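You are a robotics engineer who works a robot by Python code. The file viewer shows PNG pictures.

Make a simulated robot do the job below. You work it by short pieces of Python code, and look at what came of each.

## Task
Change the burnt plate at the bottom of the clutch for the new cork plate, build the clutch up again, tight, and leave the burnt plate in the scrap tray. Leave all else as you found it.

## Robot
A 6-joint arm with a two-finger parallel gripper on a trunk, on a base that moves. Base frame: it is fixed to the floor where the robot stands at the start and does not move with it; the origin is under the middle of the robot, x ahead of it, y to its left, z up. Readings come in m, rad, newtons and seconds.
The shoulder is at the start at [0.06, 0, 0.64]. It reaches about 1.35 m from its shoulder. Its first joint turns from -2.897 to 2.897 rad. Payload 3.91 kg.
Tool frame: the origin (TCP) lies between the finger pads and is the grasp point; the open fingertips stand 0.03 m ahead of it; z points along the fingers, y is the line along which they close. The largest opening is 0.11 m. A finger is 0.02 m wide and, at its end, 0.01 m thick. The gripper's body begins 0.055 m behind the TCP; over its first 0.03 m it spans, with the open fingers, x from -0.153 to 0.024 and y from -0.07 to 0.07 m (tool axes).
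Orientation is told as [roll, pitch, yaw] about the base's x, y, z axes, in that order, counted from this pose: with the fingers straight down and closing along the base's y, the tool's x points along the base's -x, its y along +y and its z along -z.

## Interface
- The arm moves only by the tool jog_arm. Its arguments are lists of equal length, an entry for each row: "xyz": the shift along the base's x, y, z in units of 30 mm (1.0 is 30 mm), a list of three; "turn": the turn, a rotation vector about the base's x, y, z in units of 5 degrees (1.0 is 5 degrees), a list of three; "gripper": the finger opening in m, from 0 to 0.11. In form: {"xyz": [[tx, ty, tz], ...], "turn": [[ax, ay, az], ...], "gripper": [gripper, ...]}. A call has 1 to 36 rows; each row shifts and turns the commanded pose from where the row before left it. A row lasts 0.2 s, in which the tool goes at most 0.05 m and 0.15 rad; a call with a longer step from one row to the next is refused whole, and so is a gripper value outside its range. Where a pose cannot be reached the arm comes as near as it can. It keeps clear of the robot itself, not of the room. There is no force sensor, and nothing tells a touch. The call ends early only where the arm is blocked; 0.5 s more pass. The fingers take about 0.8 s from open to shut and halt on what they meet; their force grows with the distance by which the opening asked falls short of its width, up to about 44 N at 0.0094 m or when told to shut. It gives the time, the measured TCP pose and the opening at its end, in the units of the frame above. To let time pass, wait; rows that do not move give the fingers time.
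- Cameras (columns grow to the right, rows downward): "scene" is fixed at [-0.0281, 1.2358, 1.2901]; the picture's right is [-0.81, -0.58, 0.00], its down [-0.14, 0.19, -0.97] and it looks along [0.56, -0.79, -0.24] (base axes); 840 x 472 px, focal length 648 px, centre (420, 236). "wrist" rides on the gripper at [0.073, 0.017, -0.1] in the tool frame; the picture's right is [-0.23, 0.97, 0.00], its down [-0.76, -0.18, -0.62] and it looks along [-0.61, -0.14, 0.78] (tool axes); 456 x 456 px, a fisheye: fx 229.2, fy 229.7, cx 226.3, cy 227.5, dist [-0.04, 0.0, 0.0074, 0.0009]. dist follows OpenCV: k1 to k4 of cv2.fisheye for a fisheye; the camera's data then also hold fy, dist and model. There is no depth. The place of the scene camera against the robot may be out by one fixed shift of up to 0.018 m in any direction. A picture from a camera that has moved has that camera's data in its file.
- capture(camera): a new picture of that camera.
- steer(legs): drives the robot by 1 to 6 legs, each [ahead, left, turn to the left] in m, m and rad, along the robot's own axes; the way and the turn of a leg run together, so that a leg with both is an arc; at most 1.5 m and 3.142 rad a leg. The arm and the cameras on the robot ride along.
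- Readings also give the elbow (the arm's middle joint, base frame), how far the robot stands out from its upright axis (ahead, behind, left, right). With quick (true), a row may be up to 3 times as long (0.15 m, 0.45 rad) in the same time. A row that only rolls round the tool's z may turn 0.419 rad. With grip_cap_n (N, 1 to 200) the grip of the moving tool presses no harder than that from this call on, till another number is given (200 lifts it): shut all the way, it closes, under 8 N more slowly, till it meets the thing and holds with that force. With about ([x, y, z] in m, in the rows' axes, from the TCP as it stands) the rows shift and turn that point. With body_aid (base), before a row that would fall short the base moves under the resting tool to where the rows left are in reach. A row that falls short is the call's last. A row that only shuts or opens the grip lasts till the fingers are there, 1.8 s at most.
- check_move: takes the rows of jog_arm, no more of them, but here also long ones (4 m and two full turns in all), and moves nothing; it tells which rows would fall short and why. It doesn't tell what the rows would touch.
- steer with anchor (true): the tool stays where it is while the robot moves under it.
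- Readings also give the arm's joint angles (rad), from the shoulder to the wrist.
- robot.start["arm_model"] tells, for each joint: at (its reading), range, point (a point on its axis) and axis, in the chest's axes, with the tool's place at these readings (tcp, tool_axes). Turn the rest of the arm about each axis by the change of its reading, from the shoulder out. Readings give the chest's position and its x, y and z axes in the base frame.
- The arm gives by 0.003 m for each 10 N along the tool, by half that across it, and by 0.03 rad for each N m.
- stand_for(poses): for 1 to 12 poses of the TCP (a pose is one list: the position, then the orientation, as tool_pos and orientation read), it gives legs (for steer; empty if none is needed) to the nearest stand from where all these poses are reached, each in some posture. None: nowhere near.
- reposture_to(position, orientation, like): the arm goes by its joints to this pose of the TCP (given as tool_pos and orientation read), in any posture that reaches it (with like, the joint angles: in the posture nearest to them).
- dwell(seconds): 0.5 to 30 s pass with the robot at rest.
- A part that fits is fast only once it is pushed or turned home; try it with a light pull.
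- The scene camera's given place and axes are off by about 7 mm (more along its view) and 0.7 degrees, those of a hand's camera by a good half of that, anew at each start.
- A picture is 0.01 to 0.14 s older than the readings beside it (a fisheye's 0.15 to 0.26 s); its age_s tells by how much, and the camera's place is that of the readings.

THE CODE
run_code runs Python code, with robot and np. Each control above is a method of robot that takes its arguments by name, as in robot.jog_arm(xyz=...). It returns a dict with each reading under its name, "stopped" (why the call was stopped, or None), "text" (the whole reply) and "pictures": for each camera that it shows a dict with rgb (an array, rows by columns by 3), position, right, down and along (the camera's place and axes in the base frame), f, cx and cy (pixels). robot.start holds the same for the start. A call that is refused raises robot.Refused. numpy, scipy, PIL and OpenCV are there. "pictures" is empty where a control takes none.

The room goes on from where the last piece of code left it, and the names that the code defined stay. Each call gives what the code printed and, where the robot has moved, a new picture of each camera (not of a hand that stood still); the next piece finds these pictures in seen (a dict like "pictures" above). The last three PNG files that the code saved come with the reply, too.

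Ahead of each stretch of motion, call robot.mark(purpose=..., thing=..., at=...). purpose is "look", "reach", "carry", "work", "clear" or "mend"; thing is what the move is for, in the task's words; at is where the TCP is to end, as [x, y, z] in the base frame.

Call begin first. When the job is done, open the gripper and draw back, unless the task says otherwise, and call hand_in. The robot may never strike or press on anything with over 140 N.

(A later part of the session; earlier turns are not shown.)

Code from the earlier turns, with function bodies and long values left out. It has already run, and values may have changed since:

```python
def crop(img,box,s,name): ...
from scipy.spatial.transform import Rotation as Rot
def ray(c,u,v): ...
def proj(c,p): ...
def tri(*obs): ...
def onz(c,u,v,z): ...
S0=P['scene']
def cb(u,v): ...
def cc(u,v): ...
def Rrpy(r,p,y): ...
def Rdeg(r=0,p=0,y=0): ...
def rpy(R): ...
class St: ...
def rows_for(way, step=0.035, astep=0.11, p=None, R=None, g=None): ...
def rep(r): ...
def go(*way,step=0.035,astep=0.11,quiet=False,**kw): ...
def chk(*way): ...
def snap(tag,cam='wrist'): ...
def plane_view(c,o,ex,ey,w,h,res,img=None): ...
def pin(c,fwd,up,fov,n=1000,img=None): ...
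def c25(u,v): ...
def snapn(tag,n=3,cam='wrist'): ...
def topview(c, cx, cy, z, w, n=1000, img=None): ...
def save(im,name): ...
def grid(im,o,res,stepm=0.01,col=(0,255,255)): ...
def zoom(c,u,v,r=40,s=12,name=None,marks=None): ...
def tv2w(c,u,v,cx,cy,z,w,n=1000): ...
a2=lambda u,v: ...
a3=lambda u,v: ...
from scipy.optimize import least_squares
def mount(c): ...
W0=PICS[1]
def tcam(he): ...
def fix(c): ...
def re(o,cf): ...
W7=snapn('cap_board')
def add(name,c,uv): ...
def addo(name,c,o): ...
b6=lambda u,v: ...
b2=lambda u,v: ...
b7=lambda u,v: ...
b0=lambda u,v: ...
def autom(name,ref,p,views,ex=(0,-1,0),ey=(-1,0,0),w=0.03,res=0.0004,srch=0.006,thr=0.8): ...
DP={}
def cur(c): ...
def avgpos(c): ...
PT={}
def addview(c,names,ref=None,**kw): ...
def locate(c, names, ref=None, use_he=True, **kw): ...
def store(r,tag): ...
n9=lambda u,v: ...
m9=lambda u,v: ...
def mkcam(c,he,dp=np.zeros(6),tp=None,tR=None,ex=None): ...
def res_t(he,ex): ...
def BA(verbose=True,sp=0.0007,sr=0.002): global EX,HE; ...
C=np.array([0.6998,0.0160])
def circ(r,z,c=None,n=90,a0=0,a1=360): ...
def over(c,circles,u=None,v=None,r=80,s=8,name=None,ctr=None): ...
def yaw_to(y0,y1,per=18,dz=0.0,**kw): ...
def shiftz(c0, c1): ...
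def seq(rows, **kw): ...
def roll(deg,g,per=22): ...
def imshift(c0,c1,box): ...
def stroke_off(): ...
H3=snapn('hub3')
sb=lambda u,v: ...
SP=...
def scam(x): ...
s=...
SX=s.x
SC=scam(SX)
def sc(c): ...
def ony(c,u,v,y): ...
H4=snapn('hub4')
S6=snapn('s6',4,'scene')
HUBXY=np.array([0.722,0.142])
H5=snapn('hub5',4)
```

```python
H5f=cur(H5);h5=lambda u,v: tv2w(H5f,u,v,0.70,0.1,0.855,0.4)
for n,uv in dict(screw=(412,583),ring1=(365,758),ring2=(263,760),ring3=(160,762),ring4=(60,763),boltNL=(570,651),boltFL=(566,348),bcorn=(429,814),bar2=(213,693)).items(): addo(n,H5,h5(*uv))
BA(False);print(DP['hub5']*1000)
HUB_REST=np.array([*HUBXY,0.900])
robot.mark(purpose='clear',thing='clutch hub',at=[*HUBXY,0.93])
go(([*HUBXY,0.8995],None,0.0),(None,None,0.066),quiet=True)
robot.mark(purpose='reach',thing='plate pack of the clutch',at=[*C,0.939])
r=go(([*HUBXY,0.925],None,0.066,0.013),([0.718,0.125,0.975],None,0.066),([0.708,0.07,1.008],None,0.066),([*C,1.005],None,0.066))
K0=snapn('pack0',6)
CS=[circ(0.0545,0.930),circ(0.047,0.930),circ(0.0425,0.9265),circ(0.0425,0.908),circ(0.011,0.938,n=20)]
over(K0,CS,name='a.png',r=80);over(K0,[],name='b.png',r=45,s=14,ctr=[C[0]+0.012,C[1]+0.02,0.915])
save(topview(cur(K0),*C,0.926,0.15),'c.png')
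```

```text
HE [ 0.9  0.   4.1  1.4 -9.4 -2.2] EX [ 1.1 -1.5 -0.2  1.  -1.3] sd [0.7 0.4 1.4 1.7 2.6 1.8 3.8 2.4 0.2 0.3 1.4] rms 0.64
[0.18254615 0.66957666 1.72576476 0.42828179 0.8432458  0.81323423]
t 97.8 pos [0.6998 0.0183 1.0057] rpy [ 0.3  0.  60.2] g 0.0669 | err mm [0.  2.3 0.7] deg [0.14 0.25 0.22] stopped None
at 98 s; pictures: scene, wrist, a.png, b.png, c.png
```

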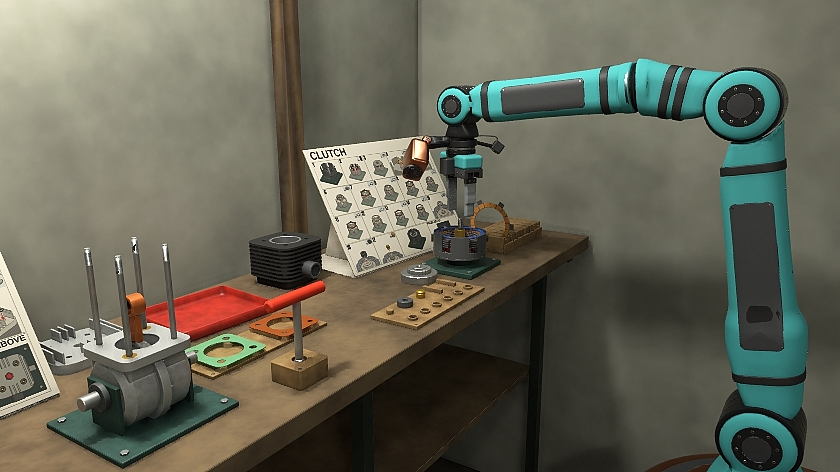

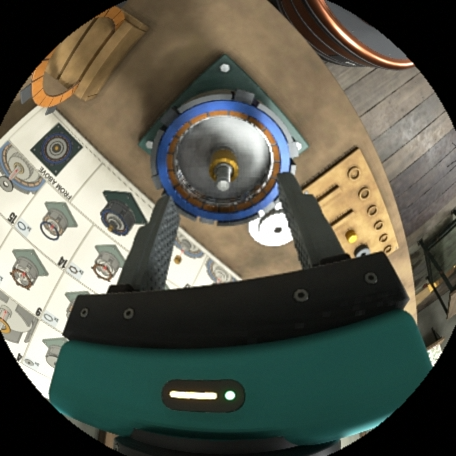

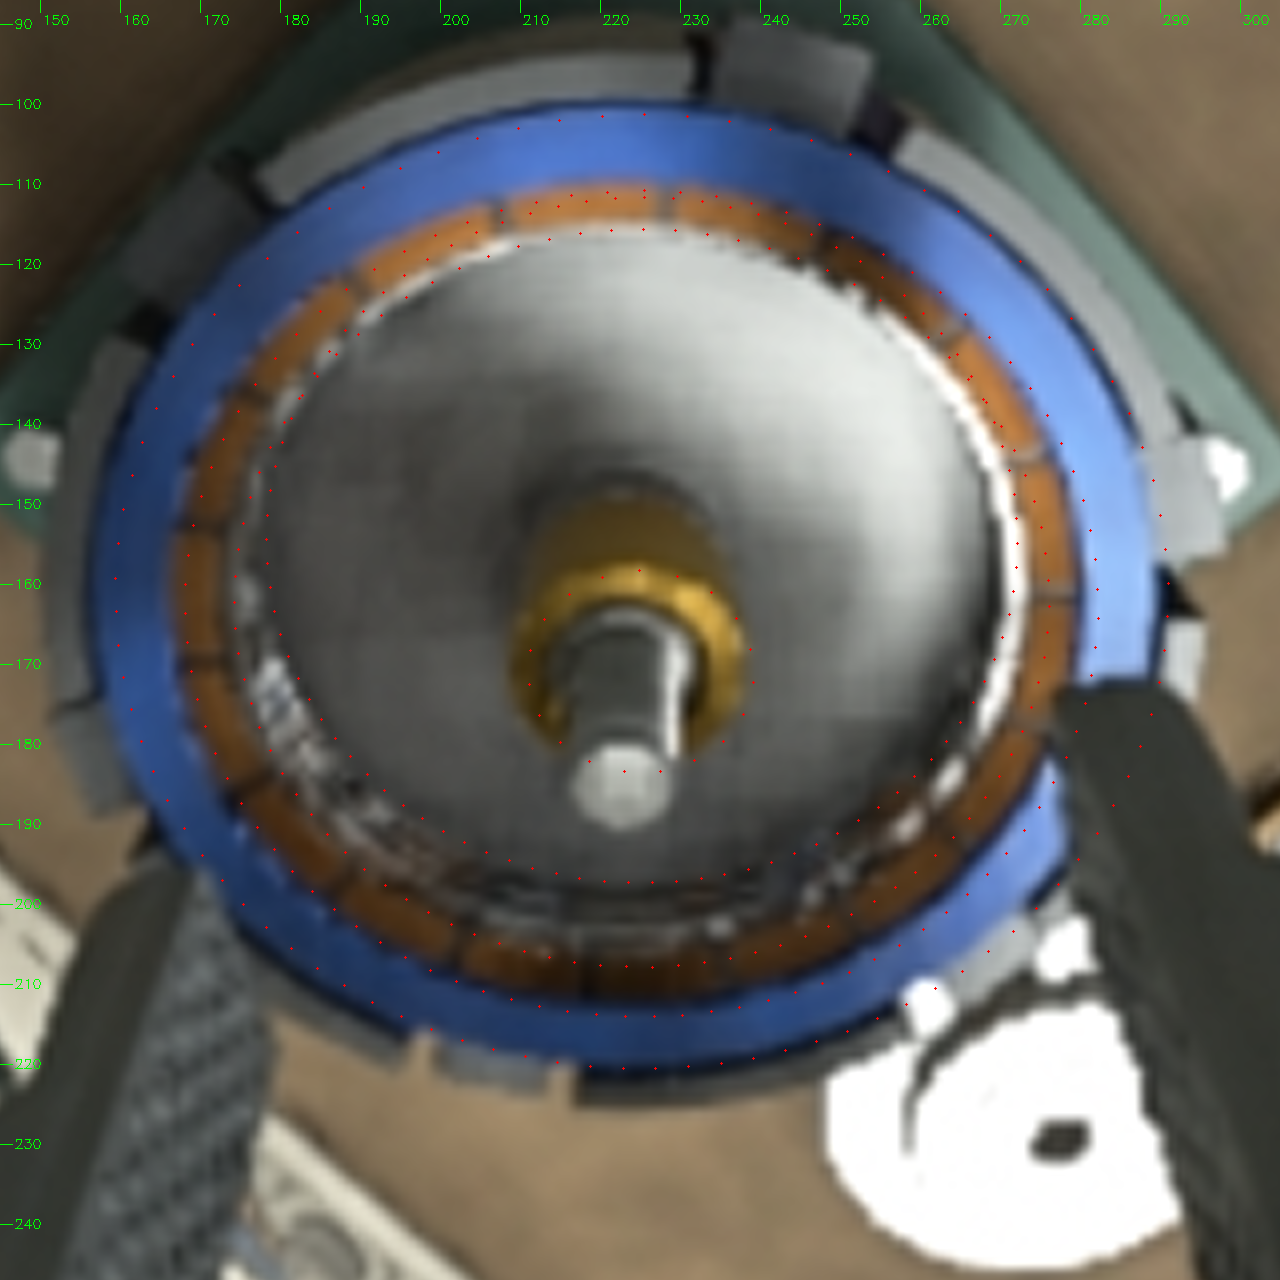

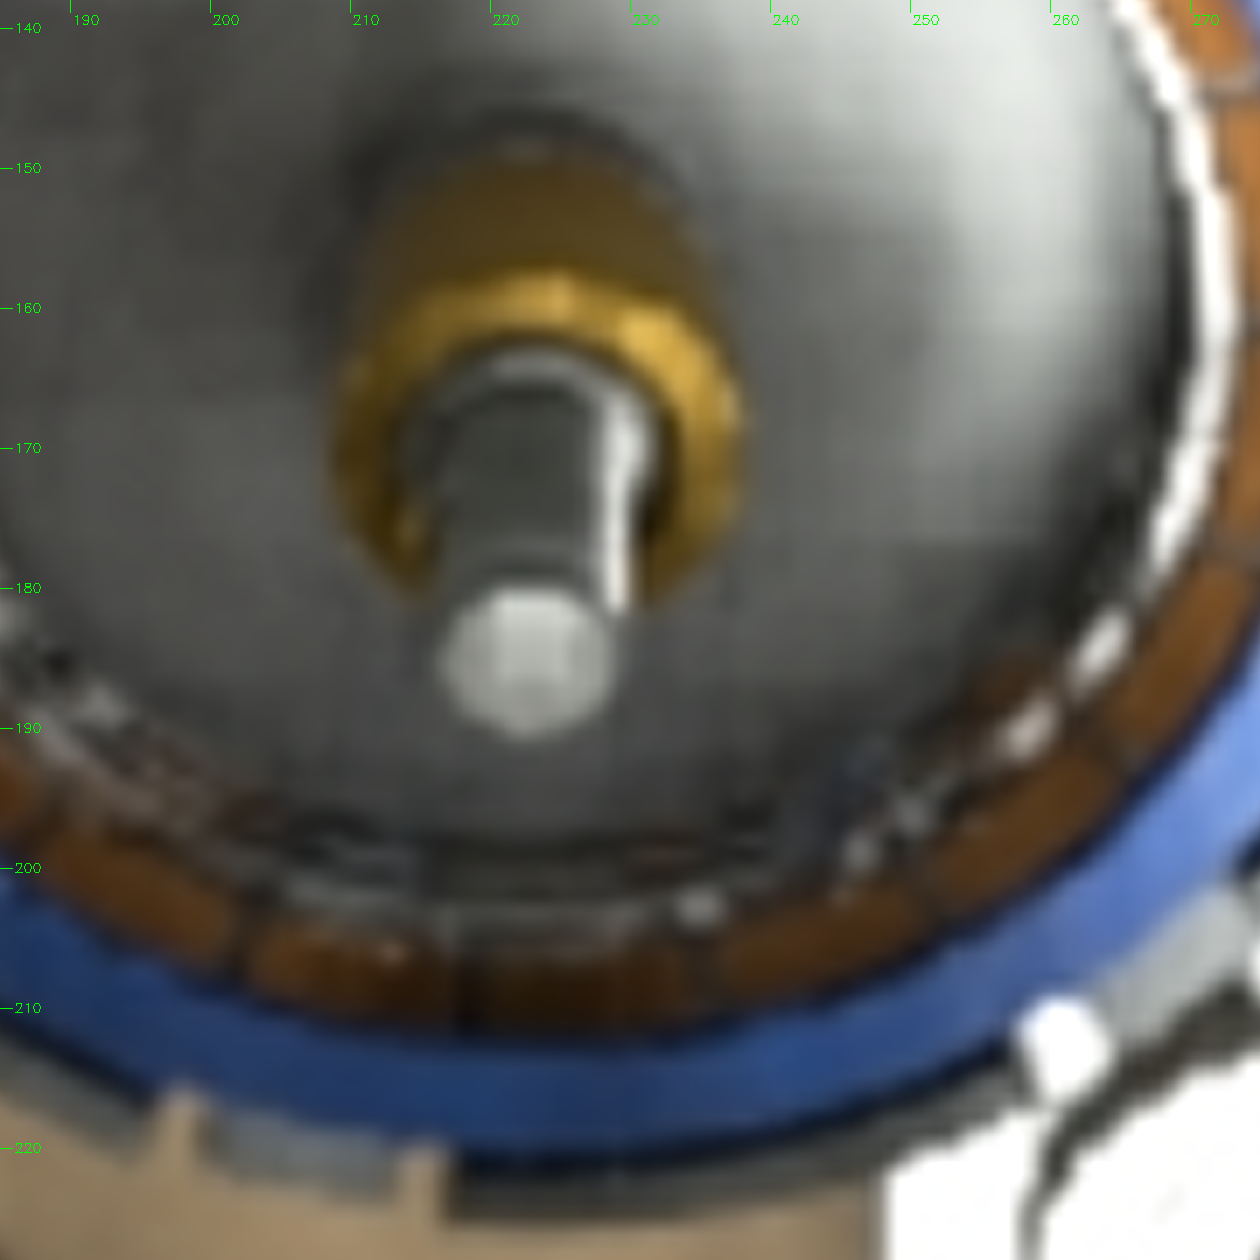

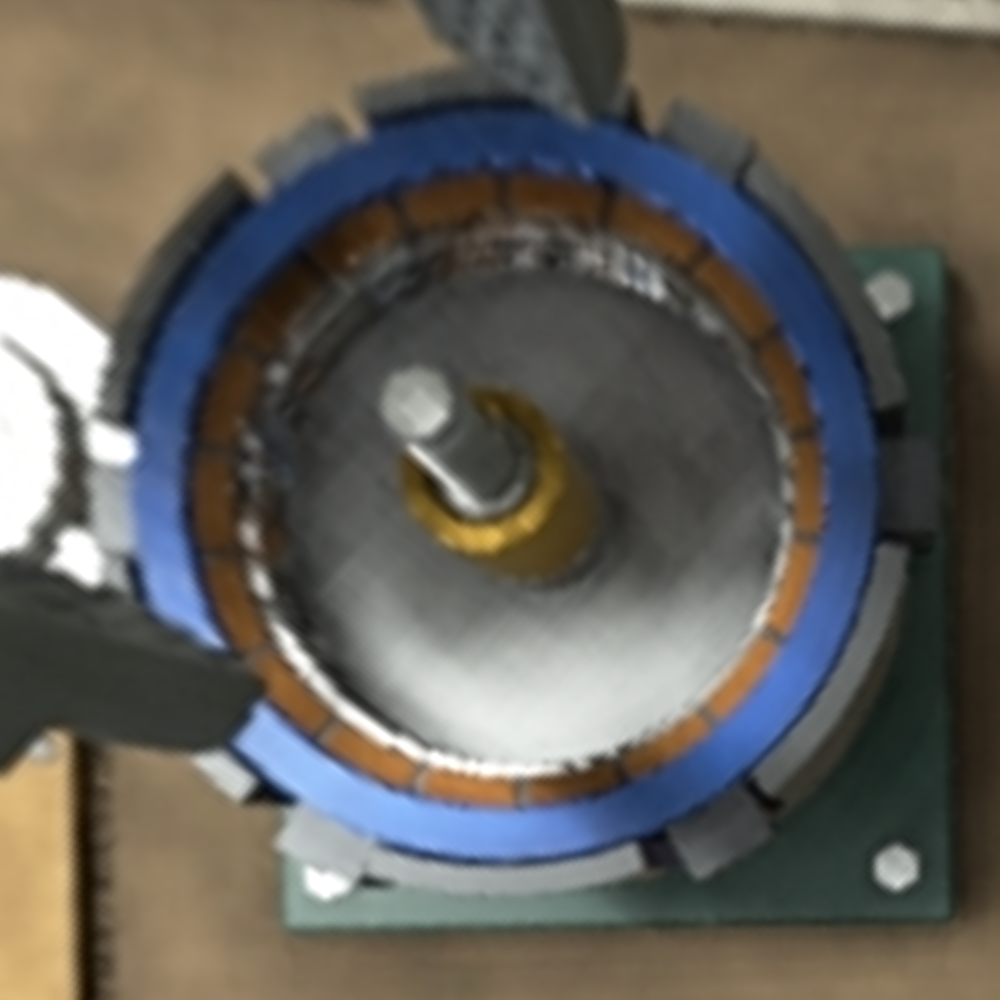

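```python
r=go(([*C,0.975],None,0.044,0.015),([*C,0.95],None,0.044,0.0125),([*C,0.9395],None,0.044,0.0053))
K1=snapn('pack1',4)
r=go((None,None,0.072),(None,None,0.072),grip_cap_n=200)
K2=snapn('pack2',4)
CS=[circ(0.0545,0.930),circ(0.047,0.930),circ(0.060,0.931)]
save(np.hstack([over(K1,CS,228,205,90,4),over(K2,CS,228,205,90,4)]),'a.png')
zoom(K2,228,205,100,6,'b.png')
```

```text
t 99.6 pos [0.6999 0.0193 0.9412] rpy [ 0.5  0.3 60.2] g 0.0433 | err mm [0.1 3.3 1.7] deg [-0.02  0.54  0.16] stopped None
t 105.0 pos [0.7002 0.0192 0.9413] rpy [ 0.3  0.2 60.2] g 0.061 | err mm [0.4 3.2 1.8] deg [-0.06  0.36  0.16] stopped None
at 106 s; pictures: scene, wrist, a.png, b.png
```

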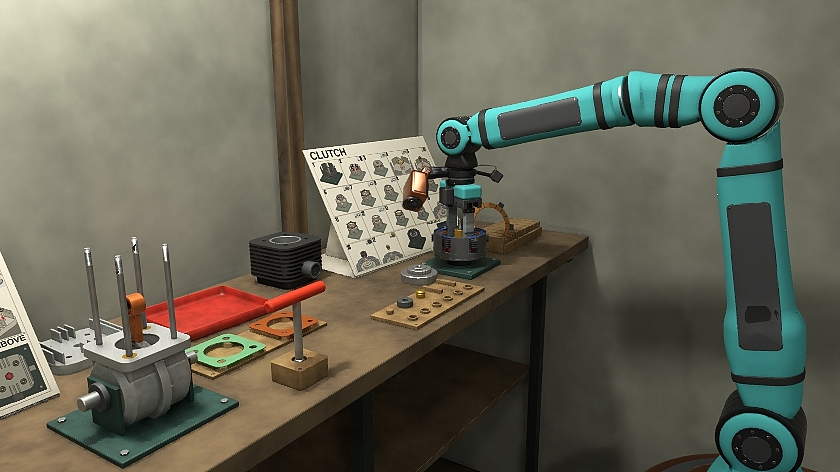

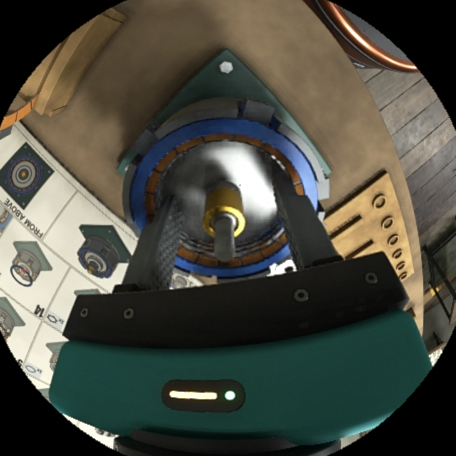

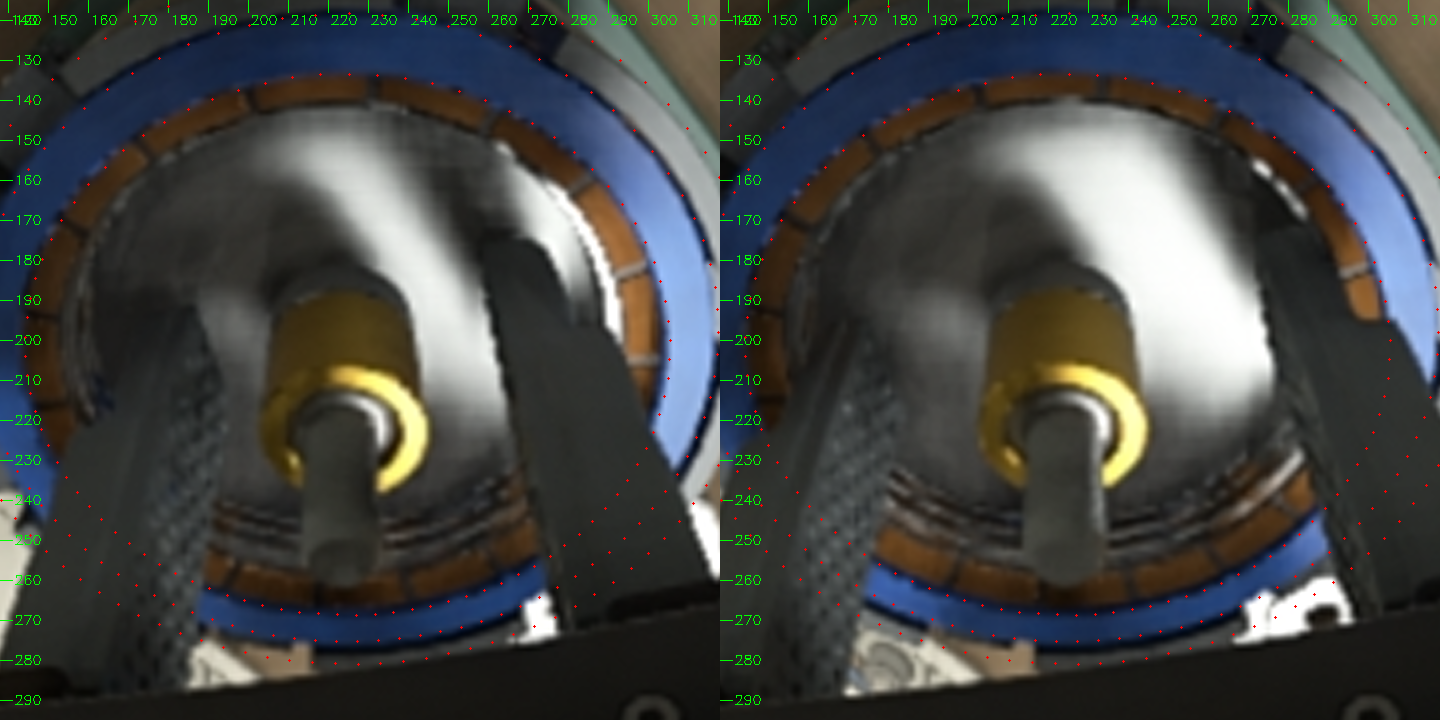

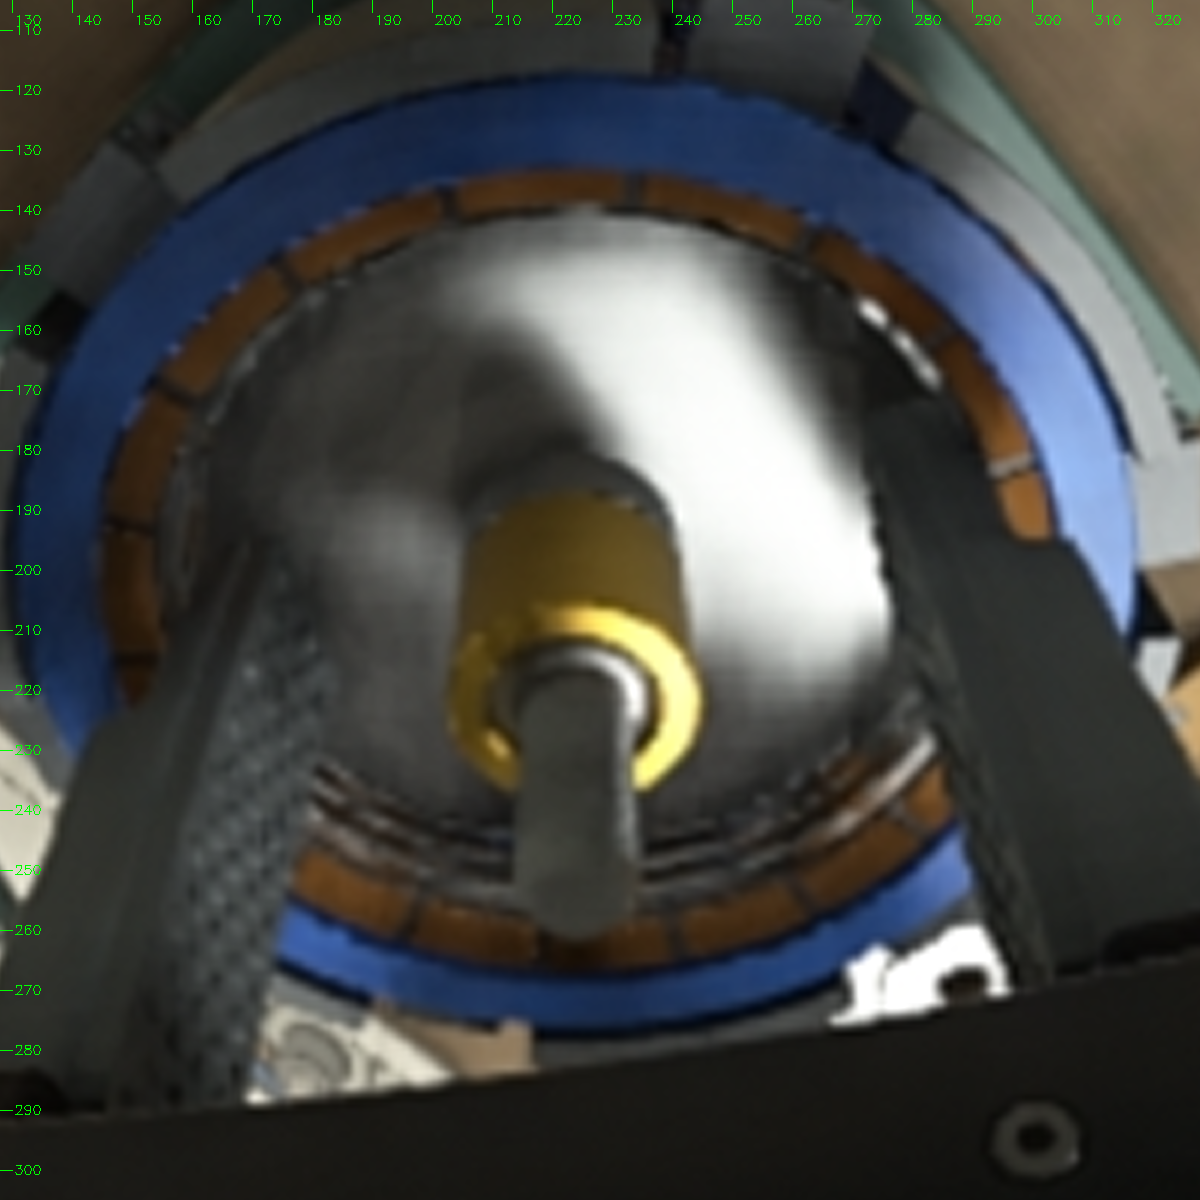

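```python
PACKXY=np.array([0.745,0.275])
robot.mark(purpose='carry',thing='plate pack with the blue ring',at=[*PACKXY,0.881])
SK0=snapn('sk0',4,'scene')
r=go(([*C,0.9455],None,None,0.002))
K3=snapn('pack3',4);SK1=snapn('sk1',4,'scene')
save(np.hstack([zoom(K2,228,205,90,4),zoom(K3,228,205,90,4)]),'a.png')
save(np.hstack([zoom(SK0,460,238,30,12),zoom(SK1,460,238,30,12)]),'b.png')
```

```text
t 108.0 pos [0.6994 0.0175 0.9439] rpy [ 0.3  0.2 60.2] g 0.061 | err mm [-0.4  1.5 -1.6] deg [-0.06  0.36  0.16] stopped None
at 110 s; pictures: scene, wrist, a.png, b.png
```

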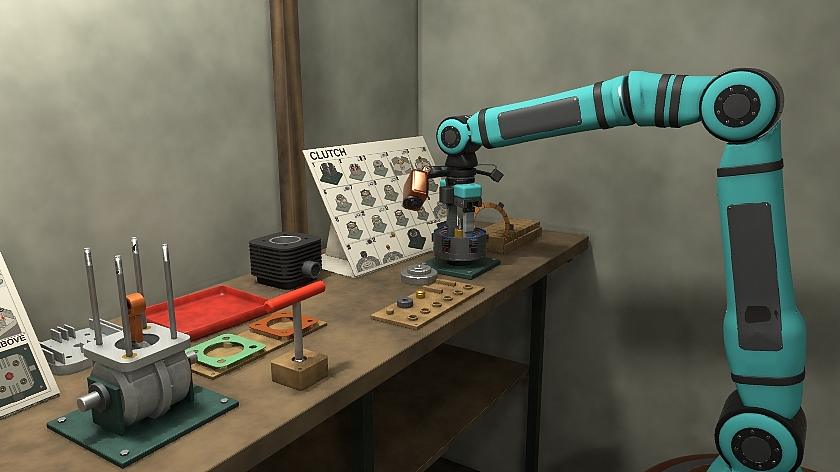

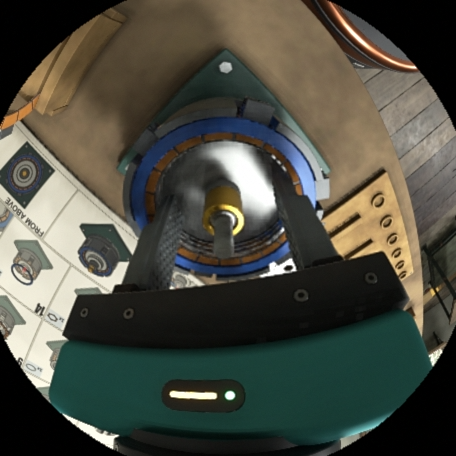

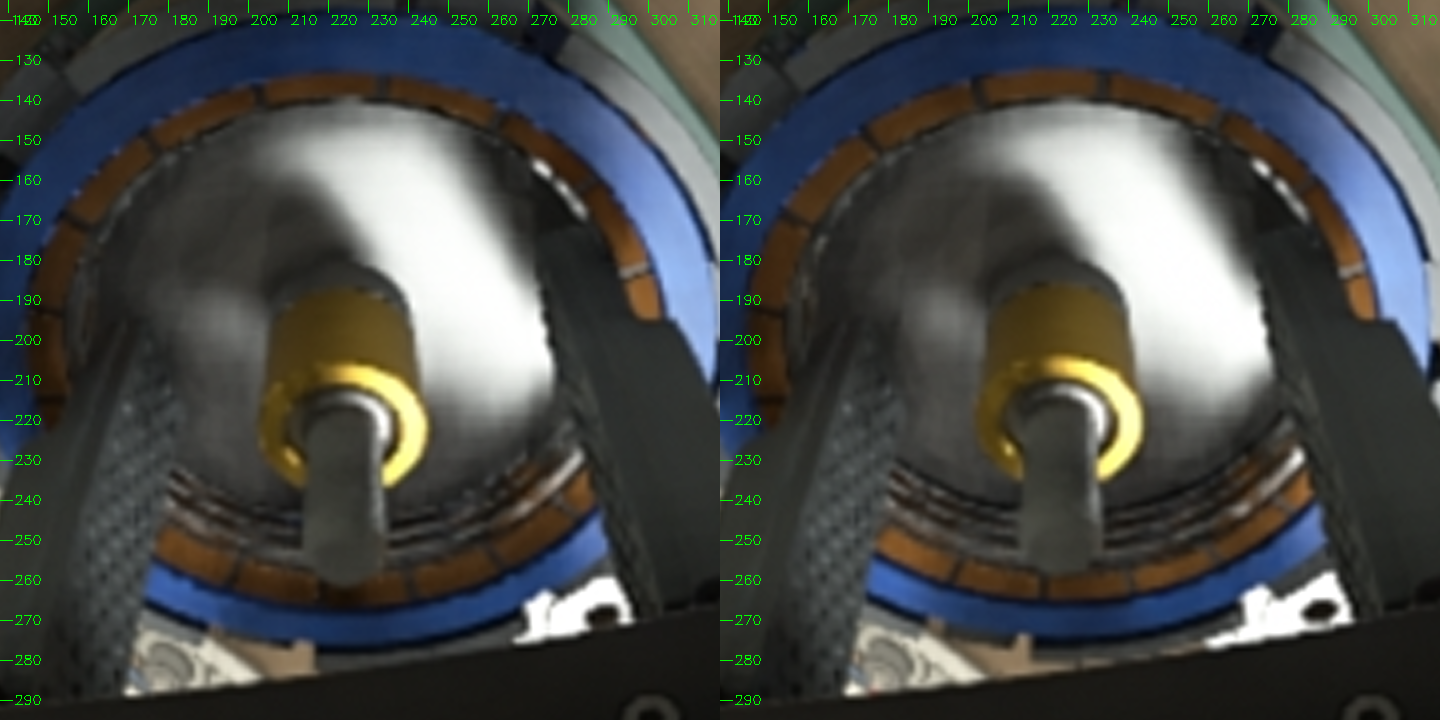

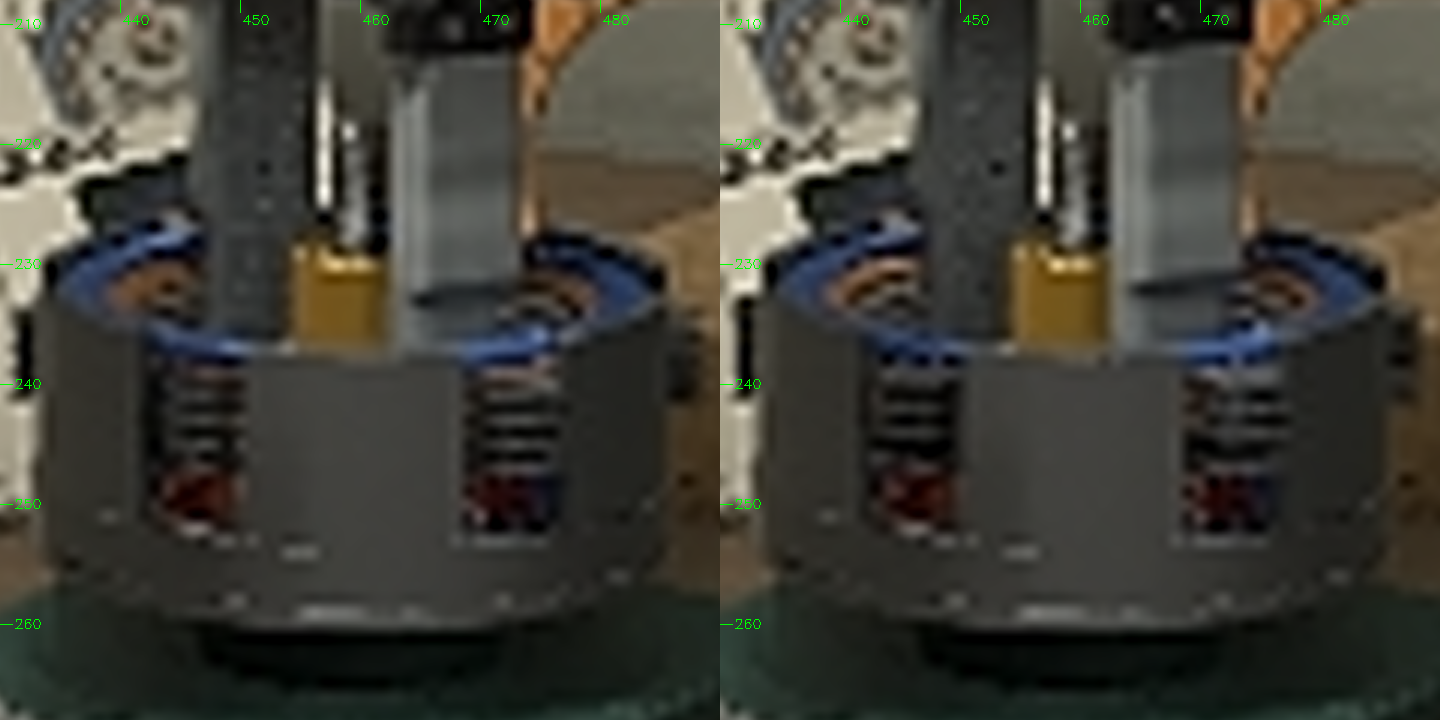

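```python
r=go(([*C,0.950],None,None,0.0015))
K4=snapn('pack4',4);SK2=snapn('sk2',4,'scene')
save(np.hstack([zoom(K3,228,205,90,4),zoom(K4,228,205,90,4)]),'a.png')
save(np.hstack([zoom(SK1,460,238,30,12),zoom(SK2,460,238,30,12)]),'b.png')
```

```text
t 112.5 pos [0.7001 0.0181 0.9502] rpy [ 0.5  0.2 60.1] g 0.061 | err mm [0.3 2.1 0.2] deg [0.03 0.51 0.1 ] stopped None
at 114 s; pictures: scene, wrist, a.png, b.png
```

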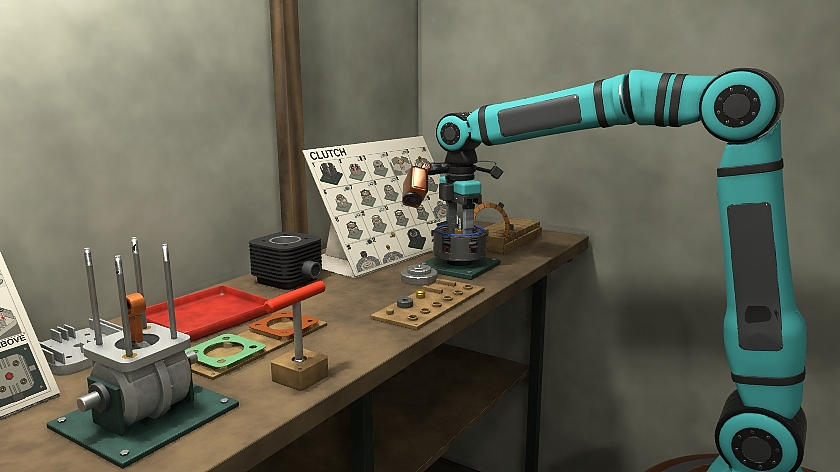

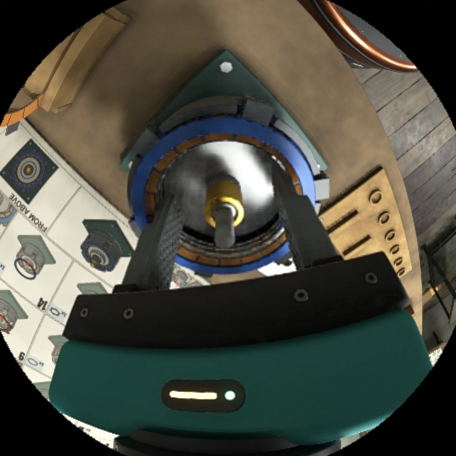

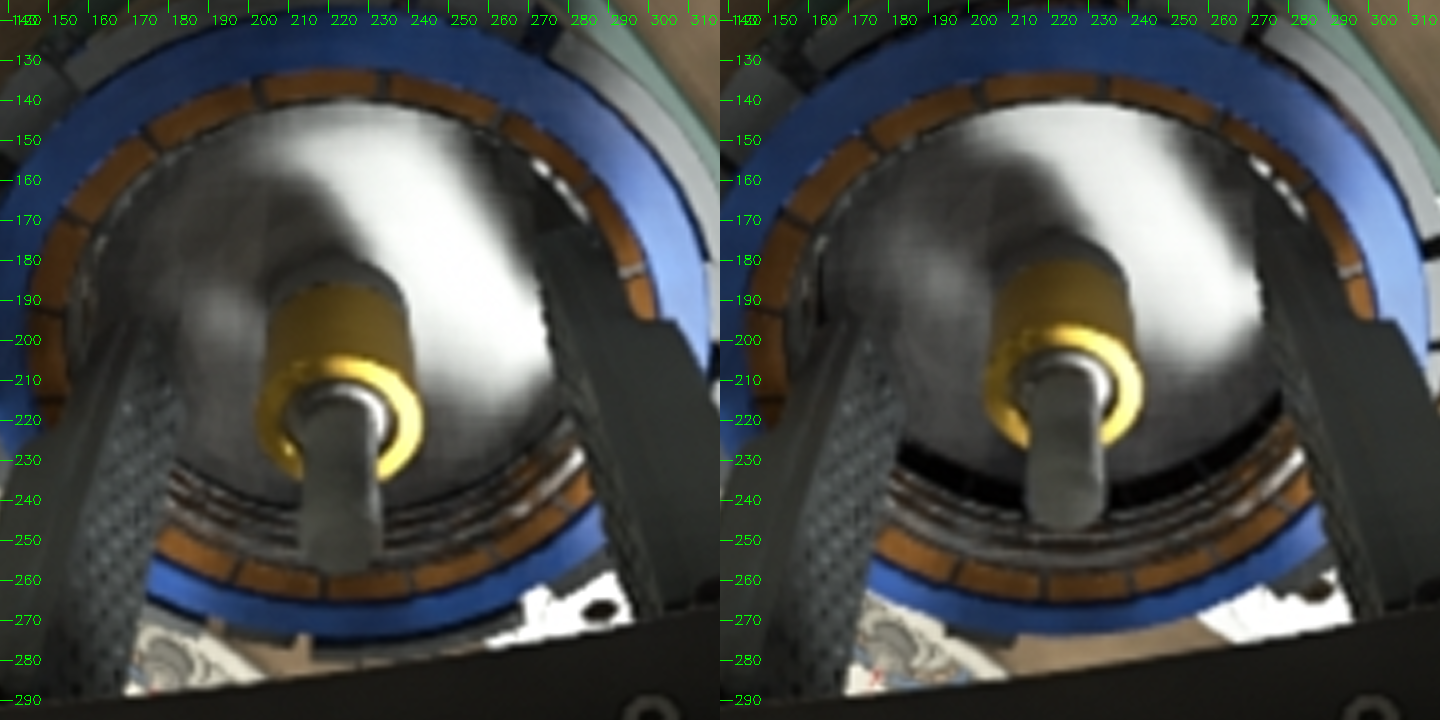

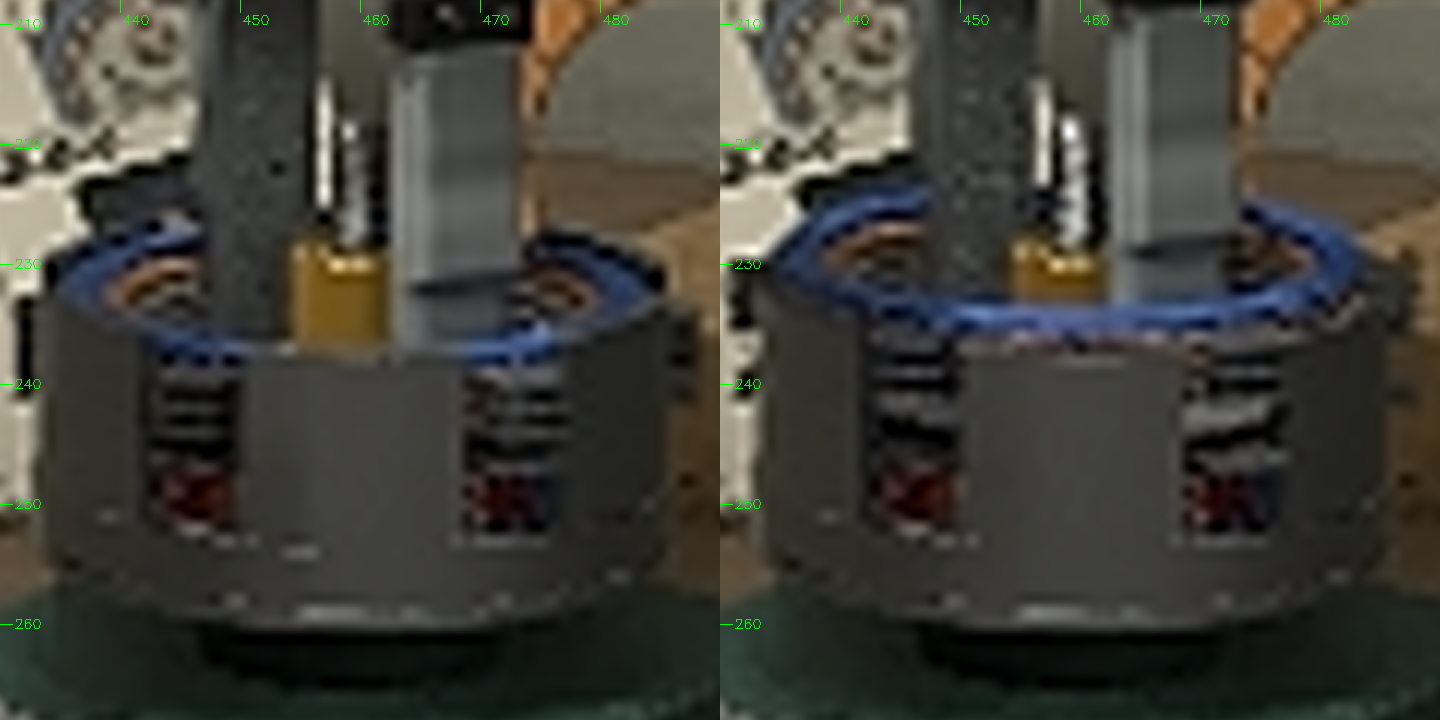

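```python
r=go(([*C,0.966],None,None,0.004),([*C,1.008],None,None,0.0105))
K5=snapn('pack5',6);SK3=snapn('sk3',6,'scene')
zoom(K5,228,190,105,6,'a.png');zoom(SK3,460,228,38,16,'b.png')
```

```text
t 118.3 pos [0.6987 0.0182 1.0078] rpy [ 0.5  0.2 60.1] g 0.061 | err mm [-1.1  2.2 -0.2] deg [0.03 0.51 0.1 ] stopped None
at 121 s; pictures: scene, wrist, a.png, b.png
```

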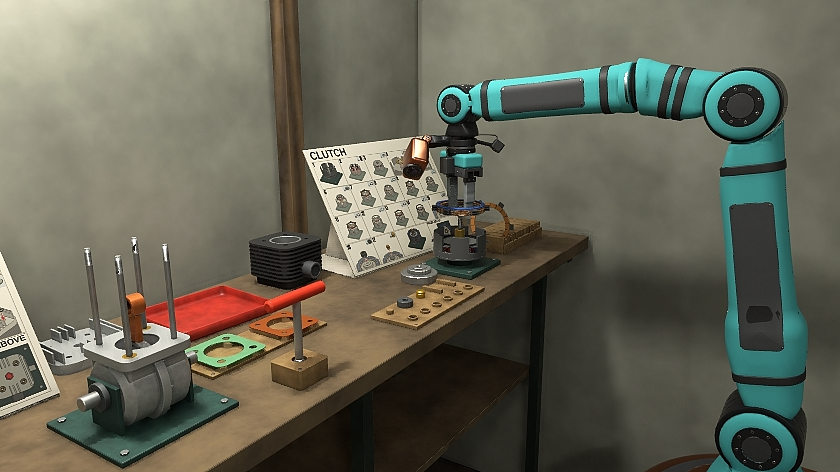

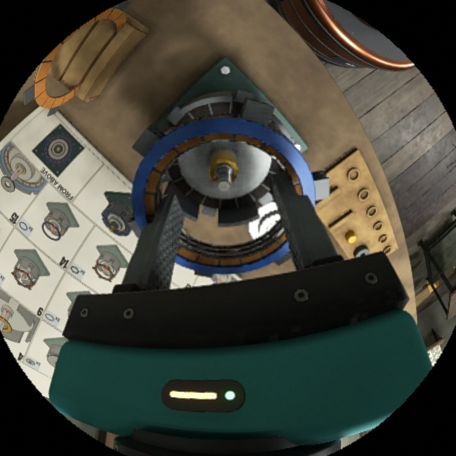

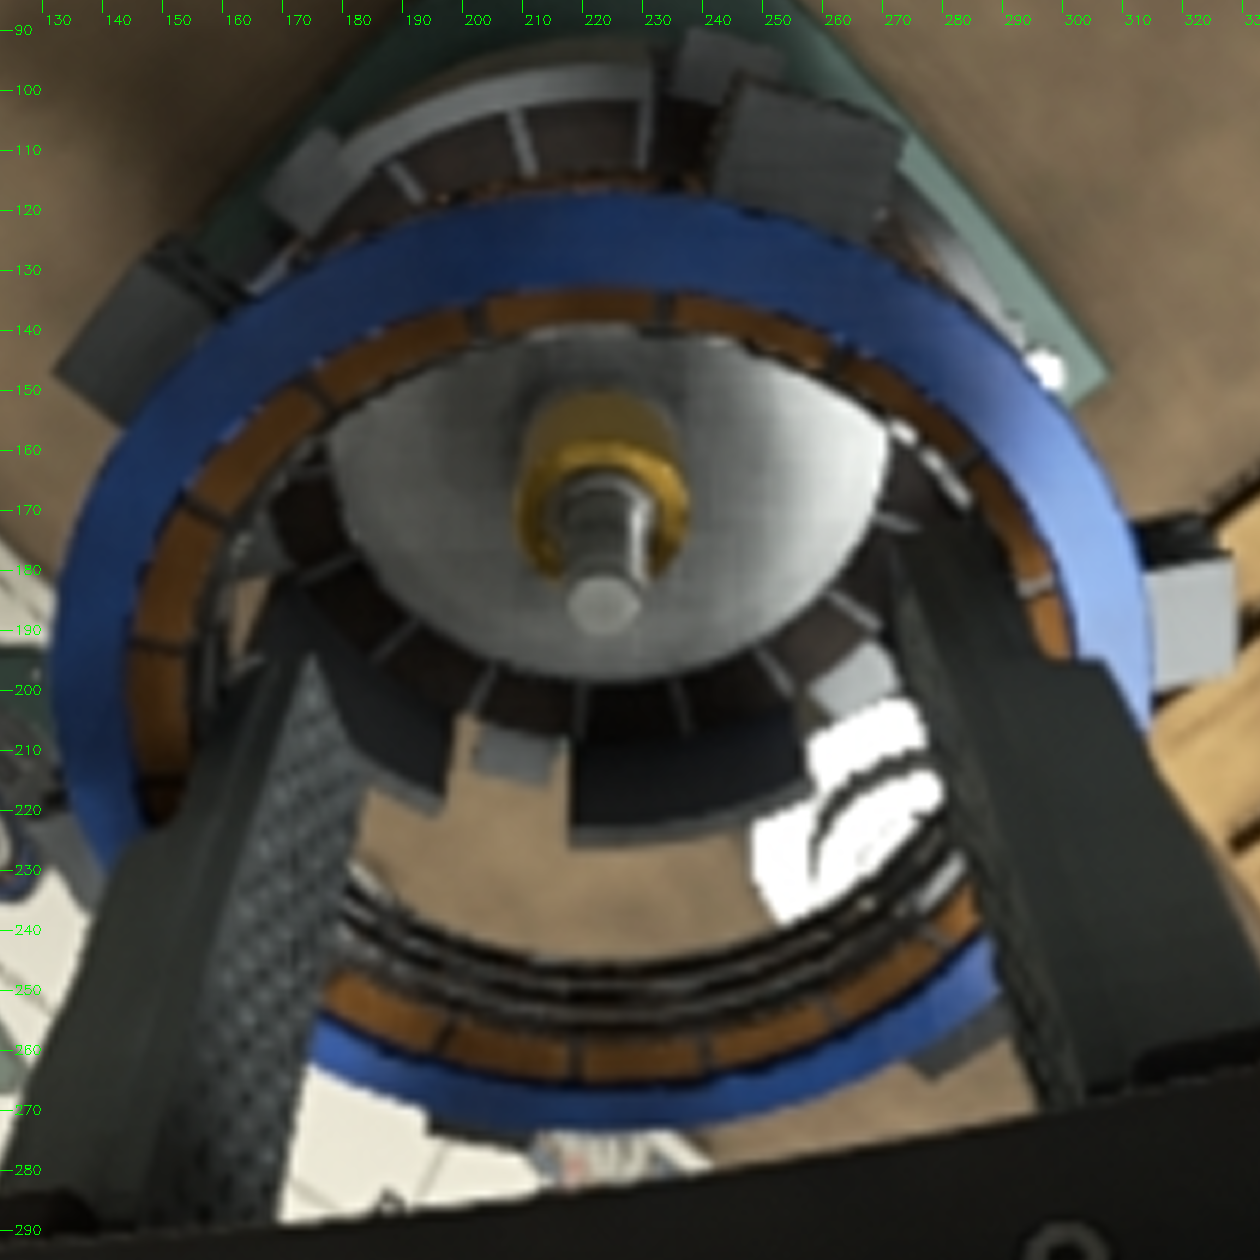

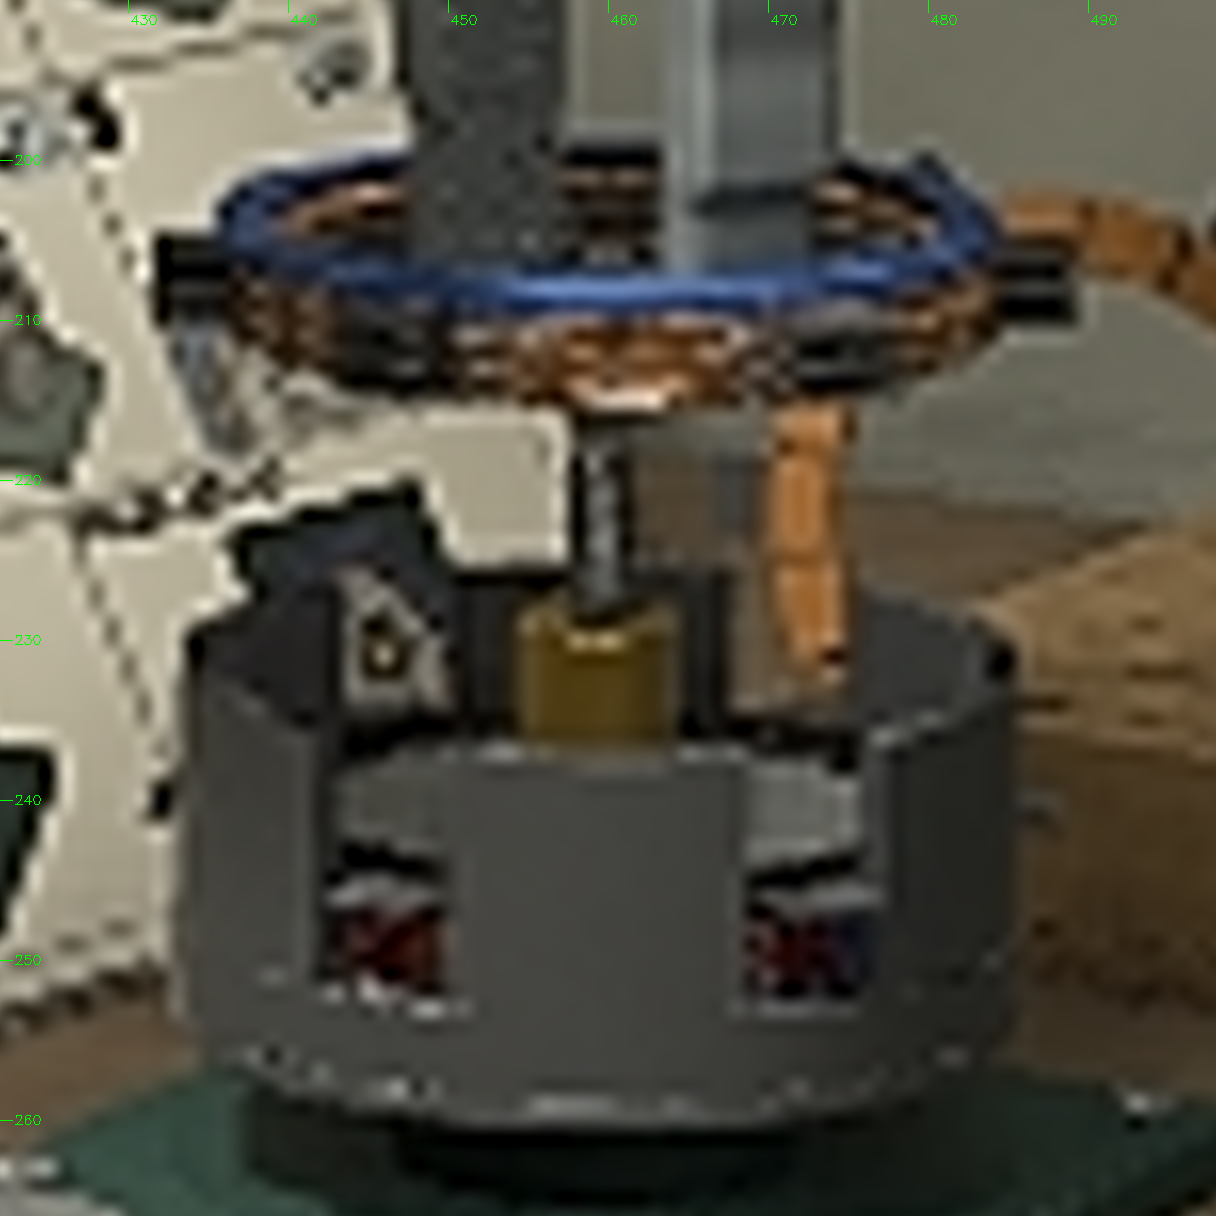

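```python
r=go(([0.703,0.035,1.008],None,None,0.01),([0.72,0.13,1.0],None,None,0.022),([0.741,0.255,0.945],None,None,0.022),([*PACKXY,0.905],None,None,0.015),([*PACKXY,0.886],None,None,0.0065),([*PACKXY,0.8795],None,None,0.0033))
K6=snapn('pack6',4);SK4=snapn('sk4',4,'scene')
zoom(K6,228,190,105,6,'a.png');zoom(SK4,372,285,38,16,'b.png')
K6f=cur(K6)
save(topview(K6f,0.68,0.25,0.857,0.4),'c.png')
```

```text
t 127.6 pos [0.7439 0.279  0.8809] rpy [ 0.2  0.  60. ] g 0.061 | err mm [-1.1  4.   1.4] deg [0.09 0.15 0.05] stopped None
at 129 s; pictures: scene, wrist, a.png, b.png, c.png
```

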